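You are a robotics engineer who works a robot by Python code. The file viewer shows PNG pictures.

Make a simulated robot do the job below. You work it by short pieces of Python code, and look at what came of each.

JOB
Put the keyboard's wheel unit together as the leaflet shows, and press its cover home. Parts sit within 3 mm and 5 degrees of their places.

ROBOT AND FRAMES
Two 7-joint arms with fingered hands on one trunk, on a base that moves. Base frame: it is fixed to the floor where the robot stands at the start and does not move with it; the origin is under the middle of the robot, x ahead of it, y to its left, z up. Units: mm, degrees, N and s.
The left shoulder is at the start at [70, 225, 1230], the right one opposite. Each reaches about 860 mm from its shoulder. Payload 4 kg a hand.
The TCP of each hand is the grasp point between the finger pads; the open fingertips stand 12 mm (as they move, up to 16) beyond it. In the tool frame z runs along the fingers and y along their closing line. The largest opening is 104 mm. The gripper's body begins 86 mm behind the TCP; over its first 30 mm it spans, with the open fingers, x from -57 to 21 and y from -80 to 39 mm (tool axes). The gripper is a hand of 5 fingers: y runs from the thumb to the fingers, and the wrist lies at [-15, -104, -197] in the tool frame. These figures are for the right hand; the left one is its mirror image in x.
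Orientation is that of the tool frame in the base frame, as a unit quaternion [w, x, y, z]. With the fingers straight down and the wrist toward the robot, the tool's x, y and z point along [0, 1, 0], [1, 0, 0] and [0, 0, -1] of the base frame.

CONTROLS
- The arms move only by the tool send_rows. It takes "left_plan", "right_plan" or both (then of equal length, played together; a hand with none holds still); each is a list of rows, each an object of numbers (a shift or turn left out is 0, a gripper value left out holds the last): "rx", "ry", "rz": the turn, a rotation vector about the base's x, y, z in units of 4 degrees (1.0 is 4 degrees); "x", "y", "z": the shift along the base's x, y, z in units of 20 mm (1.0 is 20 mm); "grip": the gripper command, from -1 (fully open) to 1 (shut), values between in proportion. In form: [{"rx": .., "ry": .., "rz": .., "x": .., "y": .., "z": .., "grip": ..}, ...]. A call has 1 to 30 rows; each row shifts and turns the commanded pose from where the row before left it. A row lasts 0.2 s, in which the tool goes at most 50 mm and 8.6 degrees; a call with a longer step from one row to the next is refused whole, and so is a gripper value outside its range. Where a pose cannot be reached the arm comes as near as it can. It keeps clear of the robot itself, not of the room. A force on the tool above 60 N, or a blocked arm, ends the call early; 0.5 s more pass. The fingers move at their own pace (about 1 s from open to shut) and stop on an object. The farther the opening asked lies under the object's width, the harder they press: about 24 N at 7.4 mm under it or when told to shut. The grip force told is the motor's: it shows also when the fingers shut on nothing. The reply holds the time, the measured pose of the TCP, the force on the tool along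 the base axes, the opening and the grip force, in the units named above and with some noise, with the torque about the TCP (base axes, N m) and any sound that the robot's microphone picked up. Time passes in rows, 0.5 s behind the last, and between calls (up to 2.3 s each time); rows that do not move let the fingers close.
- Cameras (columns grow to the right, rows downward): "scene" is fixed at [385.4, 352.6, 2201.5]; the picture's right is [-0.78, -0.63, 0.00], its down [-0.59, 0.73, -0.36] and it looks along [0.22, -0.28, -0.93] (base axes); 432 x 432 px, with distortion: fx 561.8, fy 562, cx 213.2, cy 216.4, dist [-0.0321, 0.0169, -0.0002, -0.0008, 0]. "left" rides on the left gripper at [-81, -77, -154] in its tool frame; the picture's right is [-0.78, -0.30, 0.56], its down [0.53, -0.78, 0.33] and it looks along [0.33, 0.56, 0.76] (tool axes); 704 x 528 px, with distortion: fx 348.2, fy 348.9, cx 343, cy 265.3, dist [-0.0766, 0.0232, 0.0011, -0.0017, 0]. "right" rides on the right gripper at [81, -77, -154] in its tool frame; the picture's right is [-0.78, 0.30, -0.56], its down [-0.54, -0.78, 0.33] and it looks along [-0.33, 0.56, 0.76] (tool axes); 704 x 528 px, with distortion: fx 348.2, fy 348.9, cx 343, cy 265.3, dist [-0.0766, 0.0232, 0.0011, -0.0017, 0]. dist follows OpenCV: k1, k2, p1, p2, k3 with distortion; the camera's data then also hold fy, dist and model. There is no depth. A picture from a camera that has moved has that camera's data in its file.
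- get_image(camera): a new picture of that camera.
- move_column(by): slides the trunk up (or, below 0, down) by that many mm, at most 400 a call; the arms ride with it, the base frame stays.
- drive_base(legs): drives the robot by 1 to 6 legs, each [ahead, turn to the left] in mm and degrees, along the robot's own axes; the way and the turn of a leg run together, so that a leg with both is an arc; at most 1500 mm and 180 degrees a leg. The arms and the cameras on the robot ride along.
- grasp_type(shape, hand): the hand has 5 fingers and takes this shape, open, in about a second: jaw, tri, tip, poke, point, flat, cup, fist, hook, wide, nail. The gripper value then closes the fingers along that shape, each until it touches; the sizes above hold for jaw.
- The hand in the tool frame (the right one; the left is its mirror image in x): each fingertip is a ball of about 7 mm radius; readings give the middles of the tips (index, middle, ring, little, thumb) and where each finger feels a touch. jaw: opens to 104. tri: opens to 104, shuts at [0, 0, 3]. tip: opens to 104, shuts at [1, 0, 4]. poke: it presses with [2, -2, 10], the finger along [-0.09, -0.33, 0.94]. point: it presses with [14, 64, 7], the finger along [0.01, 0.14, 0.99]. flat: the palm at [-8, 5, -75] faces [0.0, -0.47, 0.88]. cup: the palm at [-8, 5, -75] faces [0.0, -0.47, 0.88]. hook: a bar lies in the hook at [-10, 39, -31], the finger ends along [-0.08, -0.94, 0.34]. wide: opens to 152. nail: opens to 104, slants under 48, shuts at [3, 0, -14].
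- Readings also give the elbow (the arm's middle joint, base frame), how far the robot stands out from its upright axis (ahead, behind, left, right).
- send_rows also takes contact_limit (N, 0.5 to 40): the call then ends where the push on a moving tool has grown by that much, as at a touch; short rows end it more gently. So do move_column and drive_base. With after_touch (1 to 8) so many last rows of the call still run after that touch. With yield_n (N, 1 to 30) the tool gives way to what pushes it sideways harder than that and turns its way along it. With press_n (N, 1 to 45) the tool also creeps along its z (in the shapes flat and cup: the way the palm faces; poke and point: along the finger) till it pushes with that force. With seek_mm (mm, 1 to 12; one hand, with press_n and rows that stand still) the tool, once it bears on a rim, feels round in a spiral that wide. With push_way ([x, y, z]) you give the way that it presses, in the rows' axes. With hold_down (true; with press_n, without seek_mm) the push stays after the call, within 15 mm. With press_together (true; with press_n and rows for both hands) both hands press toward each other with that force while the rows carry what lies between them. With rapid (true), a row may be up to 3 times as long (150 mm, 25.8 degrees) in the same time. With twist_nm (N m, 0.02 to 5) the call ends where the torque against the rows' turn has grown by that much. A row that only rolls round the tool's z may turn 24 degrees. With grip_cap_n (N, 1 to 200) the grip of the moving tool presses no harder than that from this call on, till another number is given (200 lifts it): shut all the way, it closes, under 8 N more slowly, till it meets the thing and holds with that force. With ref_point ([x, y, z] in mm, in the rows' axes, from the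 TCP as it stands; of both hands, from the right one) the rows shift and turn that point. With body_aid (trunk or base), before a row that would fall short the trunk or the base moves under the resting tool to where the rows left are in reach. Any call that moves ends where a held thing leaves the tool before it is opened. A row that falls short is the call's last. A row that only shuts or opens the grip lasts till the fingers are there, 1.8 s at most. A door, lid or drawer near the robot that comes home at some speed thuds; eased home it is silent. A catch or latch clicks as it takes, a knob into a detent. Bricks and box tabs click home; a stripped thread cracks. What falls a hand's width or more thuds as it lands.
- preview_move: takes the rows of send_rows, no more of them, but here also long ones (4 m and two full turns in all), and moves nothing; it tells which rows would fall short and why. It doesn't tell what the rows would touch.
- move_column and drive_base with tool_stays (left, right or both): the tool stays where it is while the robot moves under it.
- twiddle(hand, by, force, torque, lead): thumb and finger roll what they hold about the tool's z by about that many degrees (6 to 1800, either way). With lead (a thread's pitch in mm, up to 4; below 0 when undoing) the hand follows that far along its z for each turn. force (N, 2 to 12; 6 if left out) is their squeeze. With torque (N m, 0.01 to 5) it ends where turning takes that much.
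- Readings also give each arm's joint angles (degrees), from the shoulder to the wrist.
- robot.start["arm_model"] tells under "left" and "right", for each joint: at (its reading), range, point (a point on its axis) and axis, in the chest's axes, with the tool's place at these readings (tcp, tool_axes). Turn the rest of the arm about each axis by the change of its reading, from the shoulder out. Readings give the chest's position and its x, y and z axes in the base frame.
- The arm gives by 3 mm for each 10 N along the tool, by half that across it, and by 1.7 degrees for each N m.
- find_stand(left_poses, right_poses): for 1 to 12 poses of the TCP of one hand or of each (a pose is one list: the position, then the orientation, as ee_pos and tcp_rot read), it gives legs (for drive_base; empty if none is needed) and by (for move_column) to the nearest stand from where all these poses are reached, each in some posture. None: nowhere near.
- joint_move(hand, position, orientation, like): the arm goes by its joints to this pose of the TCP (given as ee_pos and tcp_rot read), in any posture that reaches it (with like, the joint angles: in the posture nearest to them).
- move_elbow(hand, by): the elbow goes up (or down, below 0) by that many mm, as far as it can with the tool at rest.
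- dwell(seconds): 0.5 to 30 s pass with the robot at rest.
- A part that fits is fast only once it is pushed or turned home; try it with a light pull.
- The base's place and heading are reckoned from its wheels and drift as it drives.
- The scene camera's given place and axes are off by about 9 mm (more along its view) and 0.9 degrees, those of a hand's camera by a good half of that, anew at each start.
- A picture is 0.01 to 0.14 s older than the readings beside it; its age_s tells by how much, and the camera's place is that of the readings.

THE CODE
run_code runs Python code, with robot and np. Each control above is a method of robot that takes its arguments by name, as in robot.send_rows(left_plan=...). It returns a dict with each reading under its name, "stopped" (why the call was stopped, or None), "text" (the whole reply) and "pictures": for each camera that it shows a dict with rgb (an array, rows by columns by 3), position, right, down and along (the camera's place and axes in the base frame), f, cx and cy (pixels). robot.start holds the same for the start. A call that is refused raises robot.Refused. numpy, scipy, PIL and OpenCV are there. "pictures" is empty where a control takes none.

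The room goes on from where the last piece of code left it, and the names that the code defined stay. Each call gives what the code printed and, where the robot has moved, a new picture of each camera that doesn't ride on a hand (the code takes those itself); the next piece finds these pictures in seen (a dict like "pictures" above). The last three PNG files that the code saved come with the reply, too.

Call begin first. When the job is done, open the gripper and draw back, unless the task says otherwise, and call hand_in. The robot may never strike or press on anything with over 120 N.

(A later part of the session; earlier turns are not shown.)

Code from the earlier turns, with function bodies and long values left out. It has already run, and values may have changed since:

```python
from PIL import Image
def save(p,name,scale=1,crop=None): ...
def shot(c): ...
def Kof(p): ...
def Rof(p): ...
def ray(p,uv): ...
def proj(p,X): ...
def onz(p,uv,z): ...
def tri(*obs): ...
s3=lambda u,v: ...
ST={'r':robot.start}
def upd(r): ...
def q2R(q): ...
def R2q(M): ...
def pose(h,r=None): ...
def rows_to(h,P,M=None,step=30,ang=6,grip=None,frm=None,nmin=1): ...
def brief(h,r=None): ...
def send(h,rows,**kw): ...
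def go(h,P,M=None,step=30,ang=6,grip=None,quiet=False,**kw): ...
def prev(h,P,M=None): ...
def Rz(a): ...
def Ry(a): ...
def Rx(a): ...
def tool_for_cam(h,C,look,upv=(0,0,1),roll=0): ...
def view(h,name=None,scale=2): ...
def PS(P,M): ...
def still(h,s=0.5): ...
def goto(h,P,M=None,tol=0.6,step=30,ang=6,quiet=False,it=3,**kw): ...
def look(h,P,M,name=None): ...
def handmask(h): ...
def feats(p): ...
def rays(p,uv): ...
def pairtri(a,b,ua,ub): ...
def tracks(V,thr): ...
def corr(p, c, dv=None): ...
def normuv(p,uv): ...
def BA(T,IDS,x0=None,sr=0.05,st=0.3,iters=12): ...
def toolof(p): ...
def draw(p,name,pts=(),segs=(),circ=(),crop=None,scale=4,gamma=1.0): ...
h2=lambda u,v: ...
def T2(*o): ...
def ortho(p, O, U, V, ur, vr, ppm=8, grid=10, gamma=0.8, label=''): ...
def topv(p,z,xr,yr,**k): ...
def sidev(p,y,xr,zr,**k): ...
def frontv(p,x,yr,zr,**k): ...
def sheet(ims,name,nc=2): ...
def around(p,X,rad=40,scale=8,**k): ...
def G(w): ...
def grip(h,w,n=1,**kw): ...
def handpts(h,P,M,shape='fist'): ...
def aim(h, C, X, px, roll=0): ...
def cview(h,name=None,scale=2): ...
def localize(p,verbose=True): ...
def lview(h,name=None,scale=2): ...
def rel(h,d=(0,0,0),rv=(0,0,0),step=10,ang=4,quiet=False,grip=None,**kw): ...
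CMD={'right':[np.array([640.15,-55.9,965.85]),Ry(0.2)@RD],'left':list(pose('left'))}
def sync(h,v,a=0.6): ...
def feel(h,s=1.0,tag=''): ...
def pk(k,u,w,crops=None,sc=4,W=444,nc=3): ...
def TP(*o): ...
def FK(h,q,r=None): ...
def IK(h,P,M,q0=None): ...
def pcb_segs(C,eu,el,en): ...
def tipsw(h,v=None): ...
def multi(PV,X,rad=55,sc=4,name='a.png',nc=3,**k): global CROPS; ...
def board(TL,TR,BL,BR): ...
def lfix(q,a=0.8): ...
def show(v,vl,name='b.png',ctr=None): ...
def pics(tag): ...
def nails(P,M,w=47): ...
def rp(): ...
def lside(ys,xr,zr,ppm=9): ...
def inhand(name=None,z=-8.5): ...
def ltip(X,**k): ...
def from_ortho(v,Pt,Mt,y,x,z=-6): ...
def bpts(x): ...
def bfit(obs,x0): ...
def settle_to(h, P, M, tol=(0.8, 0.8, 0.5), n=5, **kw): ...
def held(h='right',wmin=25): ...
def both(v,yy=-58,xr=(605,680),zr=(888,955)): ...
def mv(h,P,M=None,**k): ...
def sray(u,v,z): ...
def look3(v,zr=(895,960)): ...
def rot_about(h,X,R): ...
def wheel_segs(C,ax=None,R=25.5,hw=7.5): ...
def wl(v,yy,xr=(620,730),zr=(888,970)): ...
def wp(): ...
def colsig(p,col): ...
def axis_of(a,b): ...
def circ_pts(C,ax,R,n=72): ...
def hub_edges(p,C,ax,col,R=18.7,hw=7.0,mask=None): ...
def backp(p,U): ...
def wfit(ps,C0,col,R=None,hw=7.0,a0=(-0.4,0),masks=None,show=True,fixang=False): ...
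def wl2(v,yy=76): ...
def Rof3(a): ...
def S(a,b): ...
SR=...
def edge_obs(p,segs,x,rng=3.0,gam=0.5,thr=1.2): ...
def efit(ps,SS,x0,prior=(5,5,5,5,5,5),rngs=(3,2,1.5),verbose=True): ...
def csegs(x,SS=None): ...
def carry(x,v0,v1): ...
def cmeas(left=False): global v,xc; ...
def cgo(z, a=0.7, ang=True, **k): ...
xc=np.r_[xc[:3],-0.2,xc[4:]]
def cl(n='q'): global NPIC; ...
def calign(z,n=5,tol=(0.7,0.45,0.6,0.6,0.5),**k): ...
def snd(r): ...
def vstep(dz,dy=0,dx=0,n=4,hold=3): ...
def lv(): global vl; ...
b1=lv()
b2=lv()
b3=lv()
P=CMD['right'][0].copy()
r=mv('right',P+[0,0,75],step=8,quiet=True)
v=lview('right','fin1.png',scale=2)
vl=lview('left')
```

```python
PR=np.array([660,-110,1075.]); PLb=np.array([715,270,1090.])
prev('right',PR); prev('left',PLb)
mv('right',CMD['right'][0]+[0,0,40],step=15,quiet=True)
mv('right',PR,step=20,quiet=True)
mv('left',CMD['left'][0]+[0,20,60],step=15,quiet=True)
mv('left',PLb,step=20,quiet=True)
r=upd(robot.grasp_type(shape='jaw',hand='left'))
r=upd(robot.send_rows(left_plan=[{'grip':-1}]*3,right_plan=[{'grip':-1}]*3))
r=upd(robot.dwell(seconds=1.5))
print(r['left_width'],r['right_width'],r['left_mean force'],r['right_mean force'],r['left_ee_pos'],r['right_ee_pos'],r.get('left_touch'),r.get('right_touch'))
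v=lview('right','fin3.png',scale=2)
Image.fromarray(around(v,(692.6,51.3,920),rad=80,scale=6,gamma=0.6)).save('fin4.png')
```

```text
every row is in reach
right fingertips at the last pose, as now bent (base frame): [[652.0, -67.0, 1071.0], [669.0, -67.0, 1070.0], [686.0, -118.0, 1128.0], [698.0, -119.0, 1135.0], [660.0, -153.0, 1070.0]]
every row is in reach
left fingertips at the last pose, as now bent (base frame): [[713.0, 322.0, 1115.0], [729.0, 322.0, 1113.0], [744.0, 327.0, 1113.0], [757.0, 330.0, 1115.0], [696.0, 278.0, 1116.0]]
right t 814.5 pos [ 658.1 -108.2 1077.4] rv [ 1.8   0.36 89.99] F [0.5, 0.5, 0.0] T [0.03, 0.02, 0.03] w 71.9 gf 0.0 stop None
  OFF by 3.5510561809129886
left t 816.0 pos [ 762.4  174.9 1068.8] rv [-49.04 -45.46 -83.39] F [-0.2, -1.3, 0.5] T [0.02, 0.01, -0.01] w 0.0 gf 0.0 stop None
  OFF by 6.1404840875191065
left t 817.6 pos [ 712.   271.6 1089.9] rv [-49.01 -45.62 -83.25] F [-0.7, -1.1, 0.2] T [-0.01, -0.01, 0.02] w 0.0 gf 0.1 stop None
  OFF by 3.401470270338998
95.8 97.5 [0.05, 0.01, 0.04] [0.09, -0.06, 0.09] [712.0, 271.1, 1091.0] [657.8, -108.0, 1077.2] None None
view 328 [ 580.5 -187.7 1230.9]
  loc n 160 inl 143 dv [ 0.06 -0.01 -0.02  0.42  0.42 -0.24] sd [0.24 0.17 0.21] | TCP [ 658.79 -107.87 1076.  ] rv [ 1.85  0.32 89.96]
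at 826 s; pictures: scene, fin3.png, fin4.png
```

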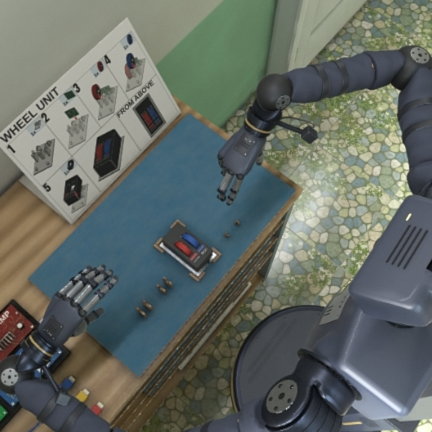

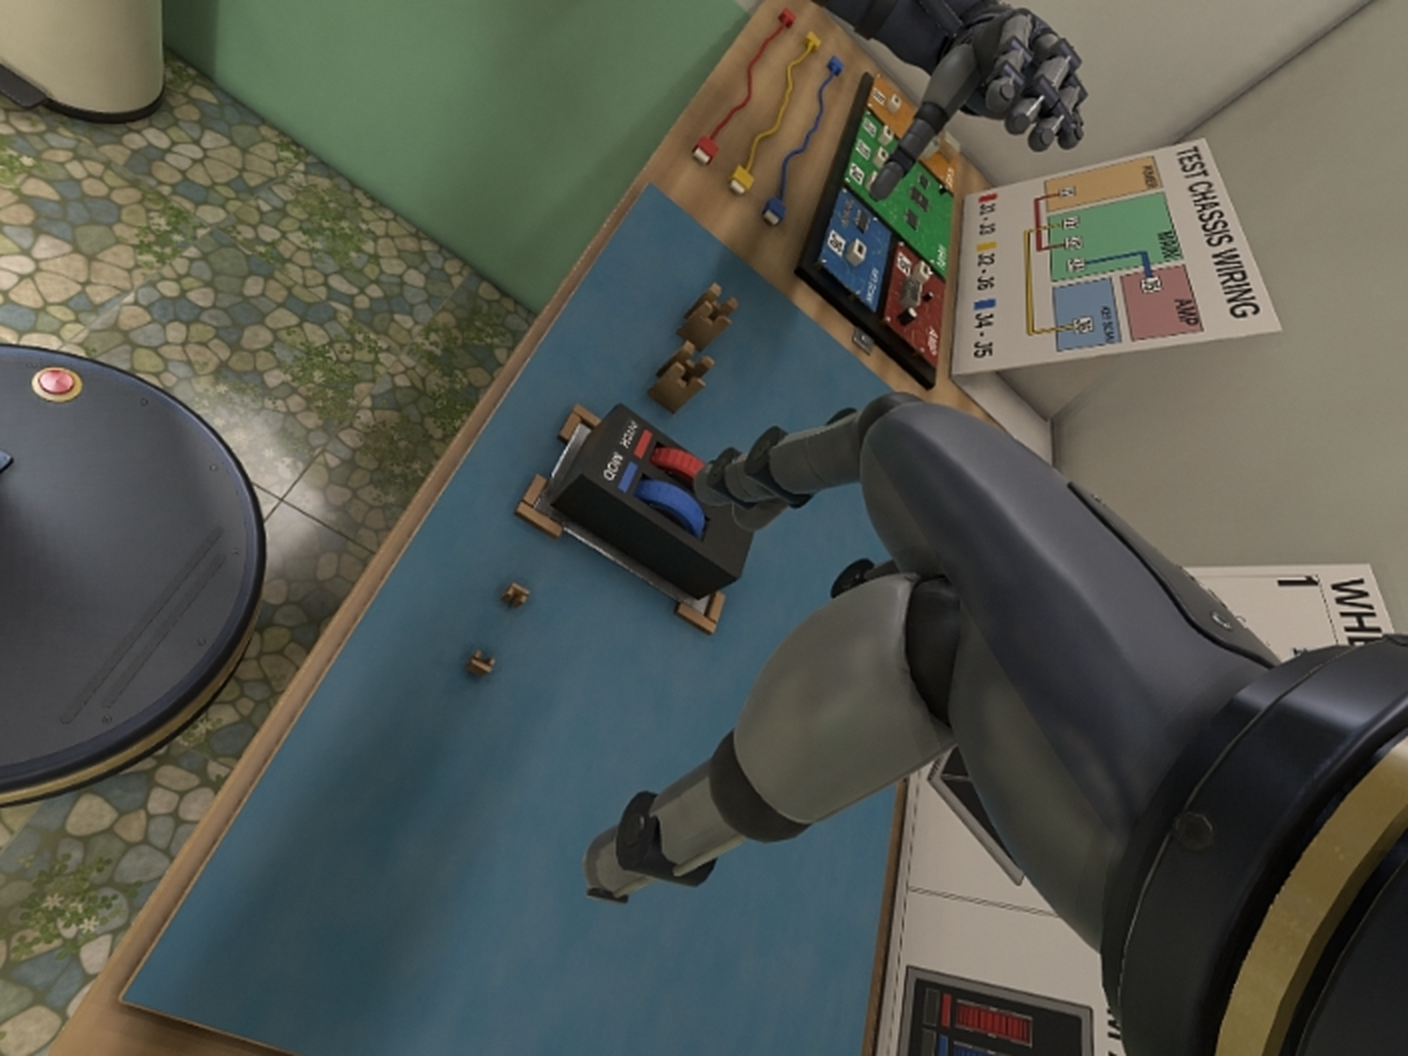

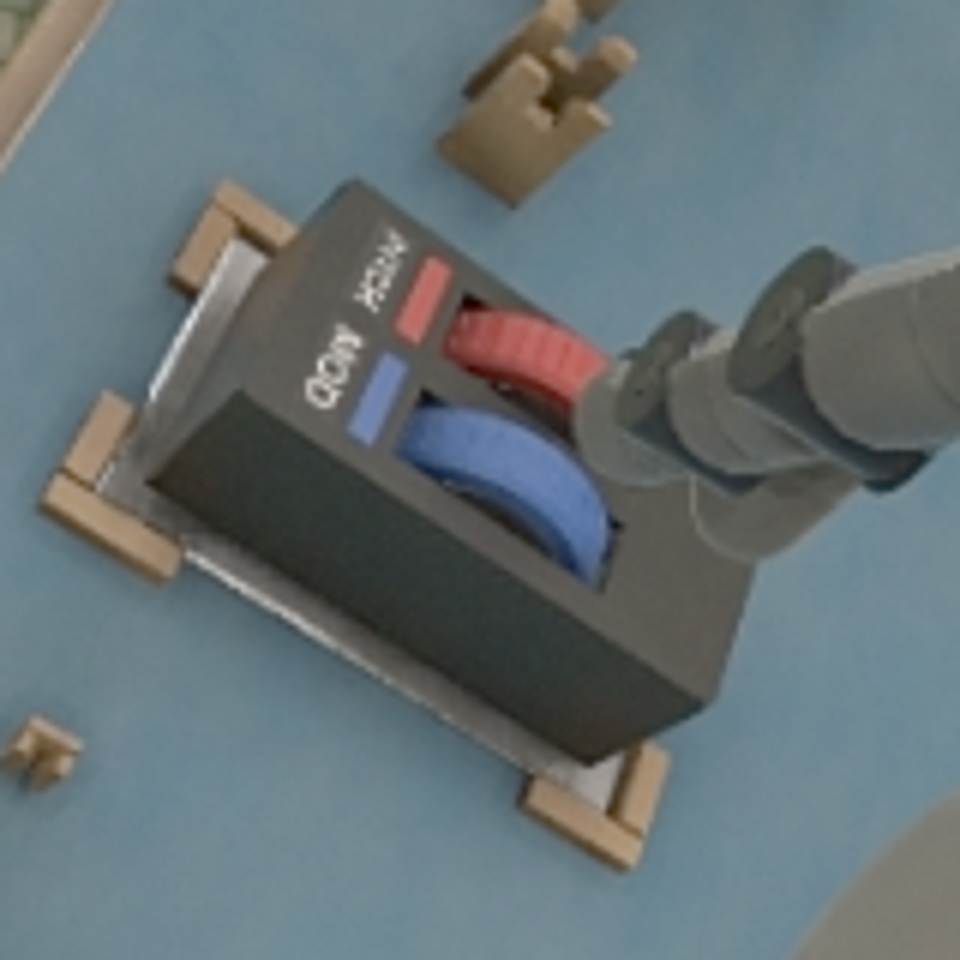

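Request:
hand_in()

```text
Handed in.
```

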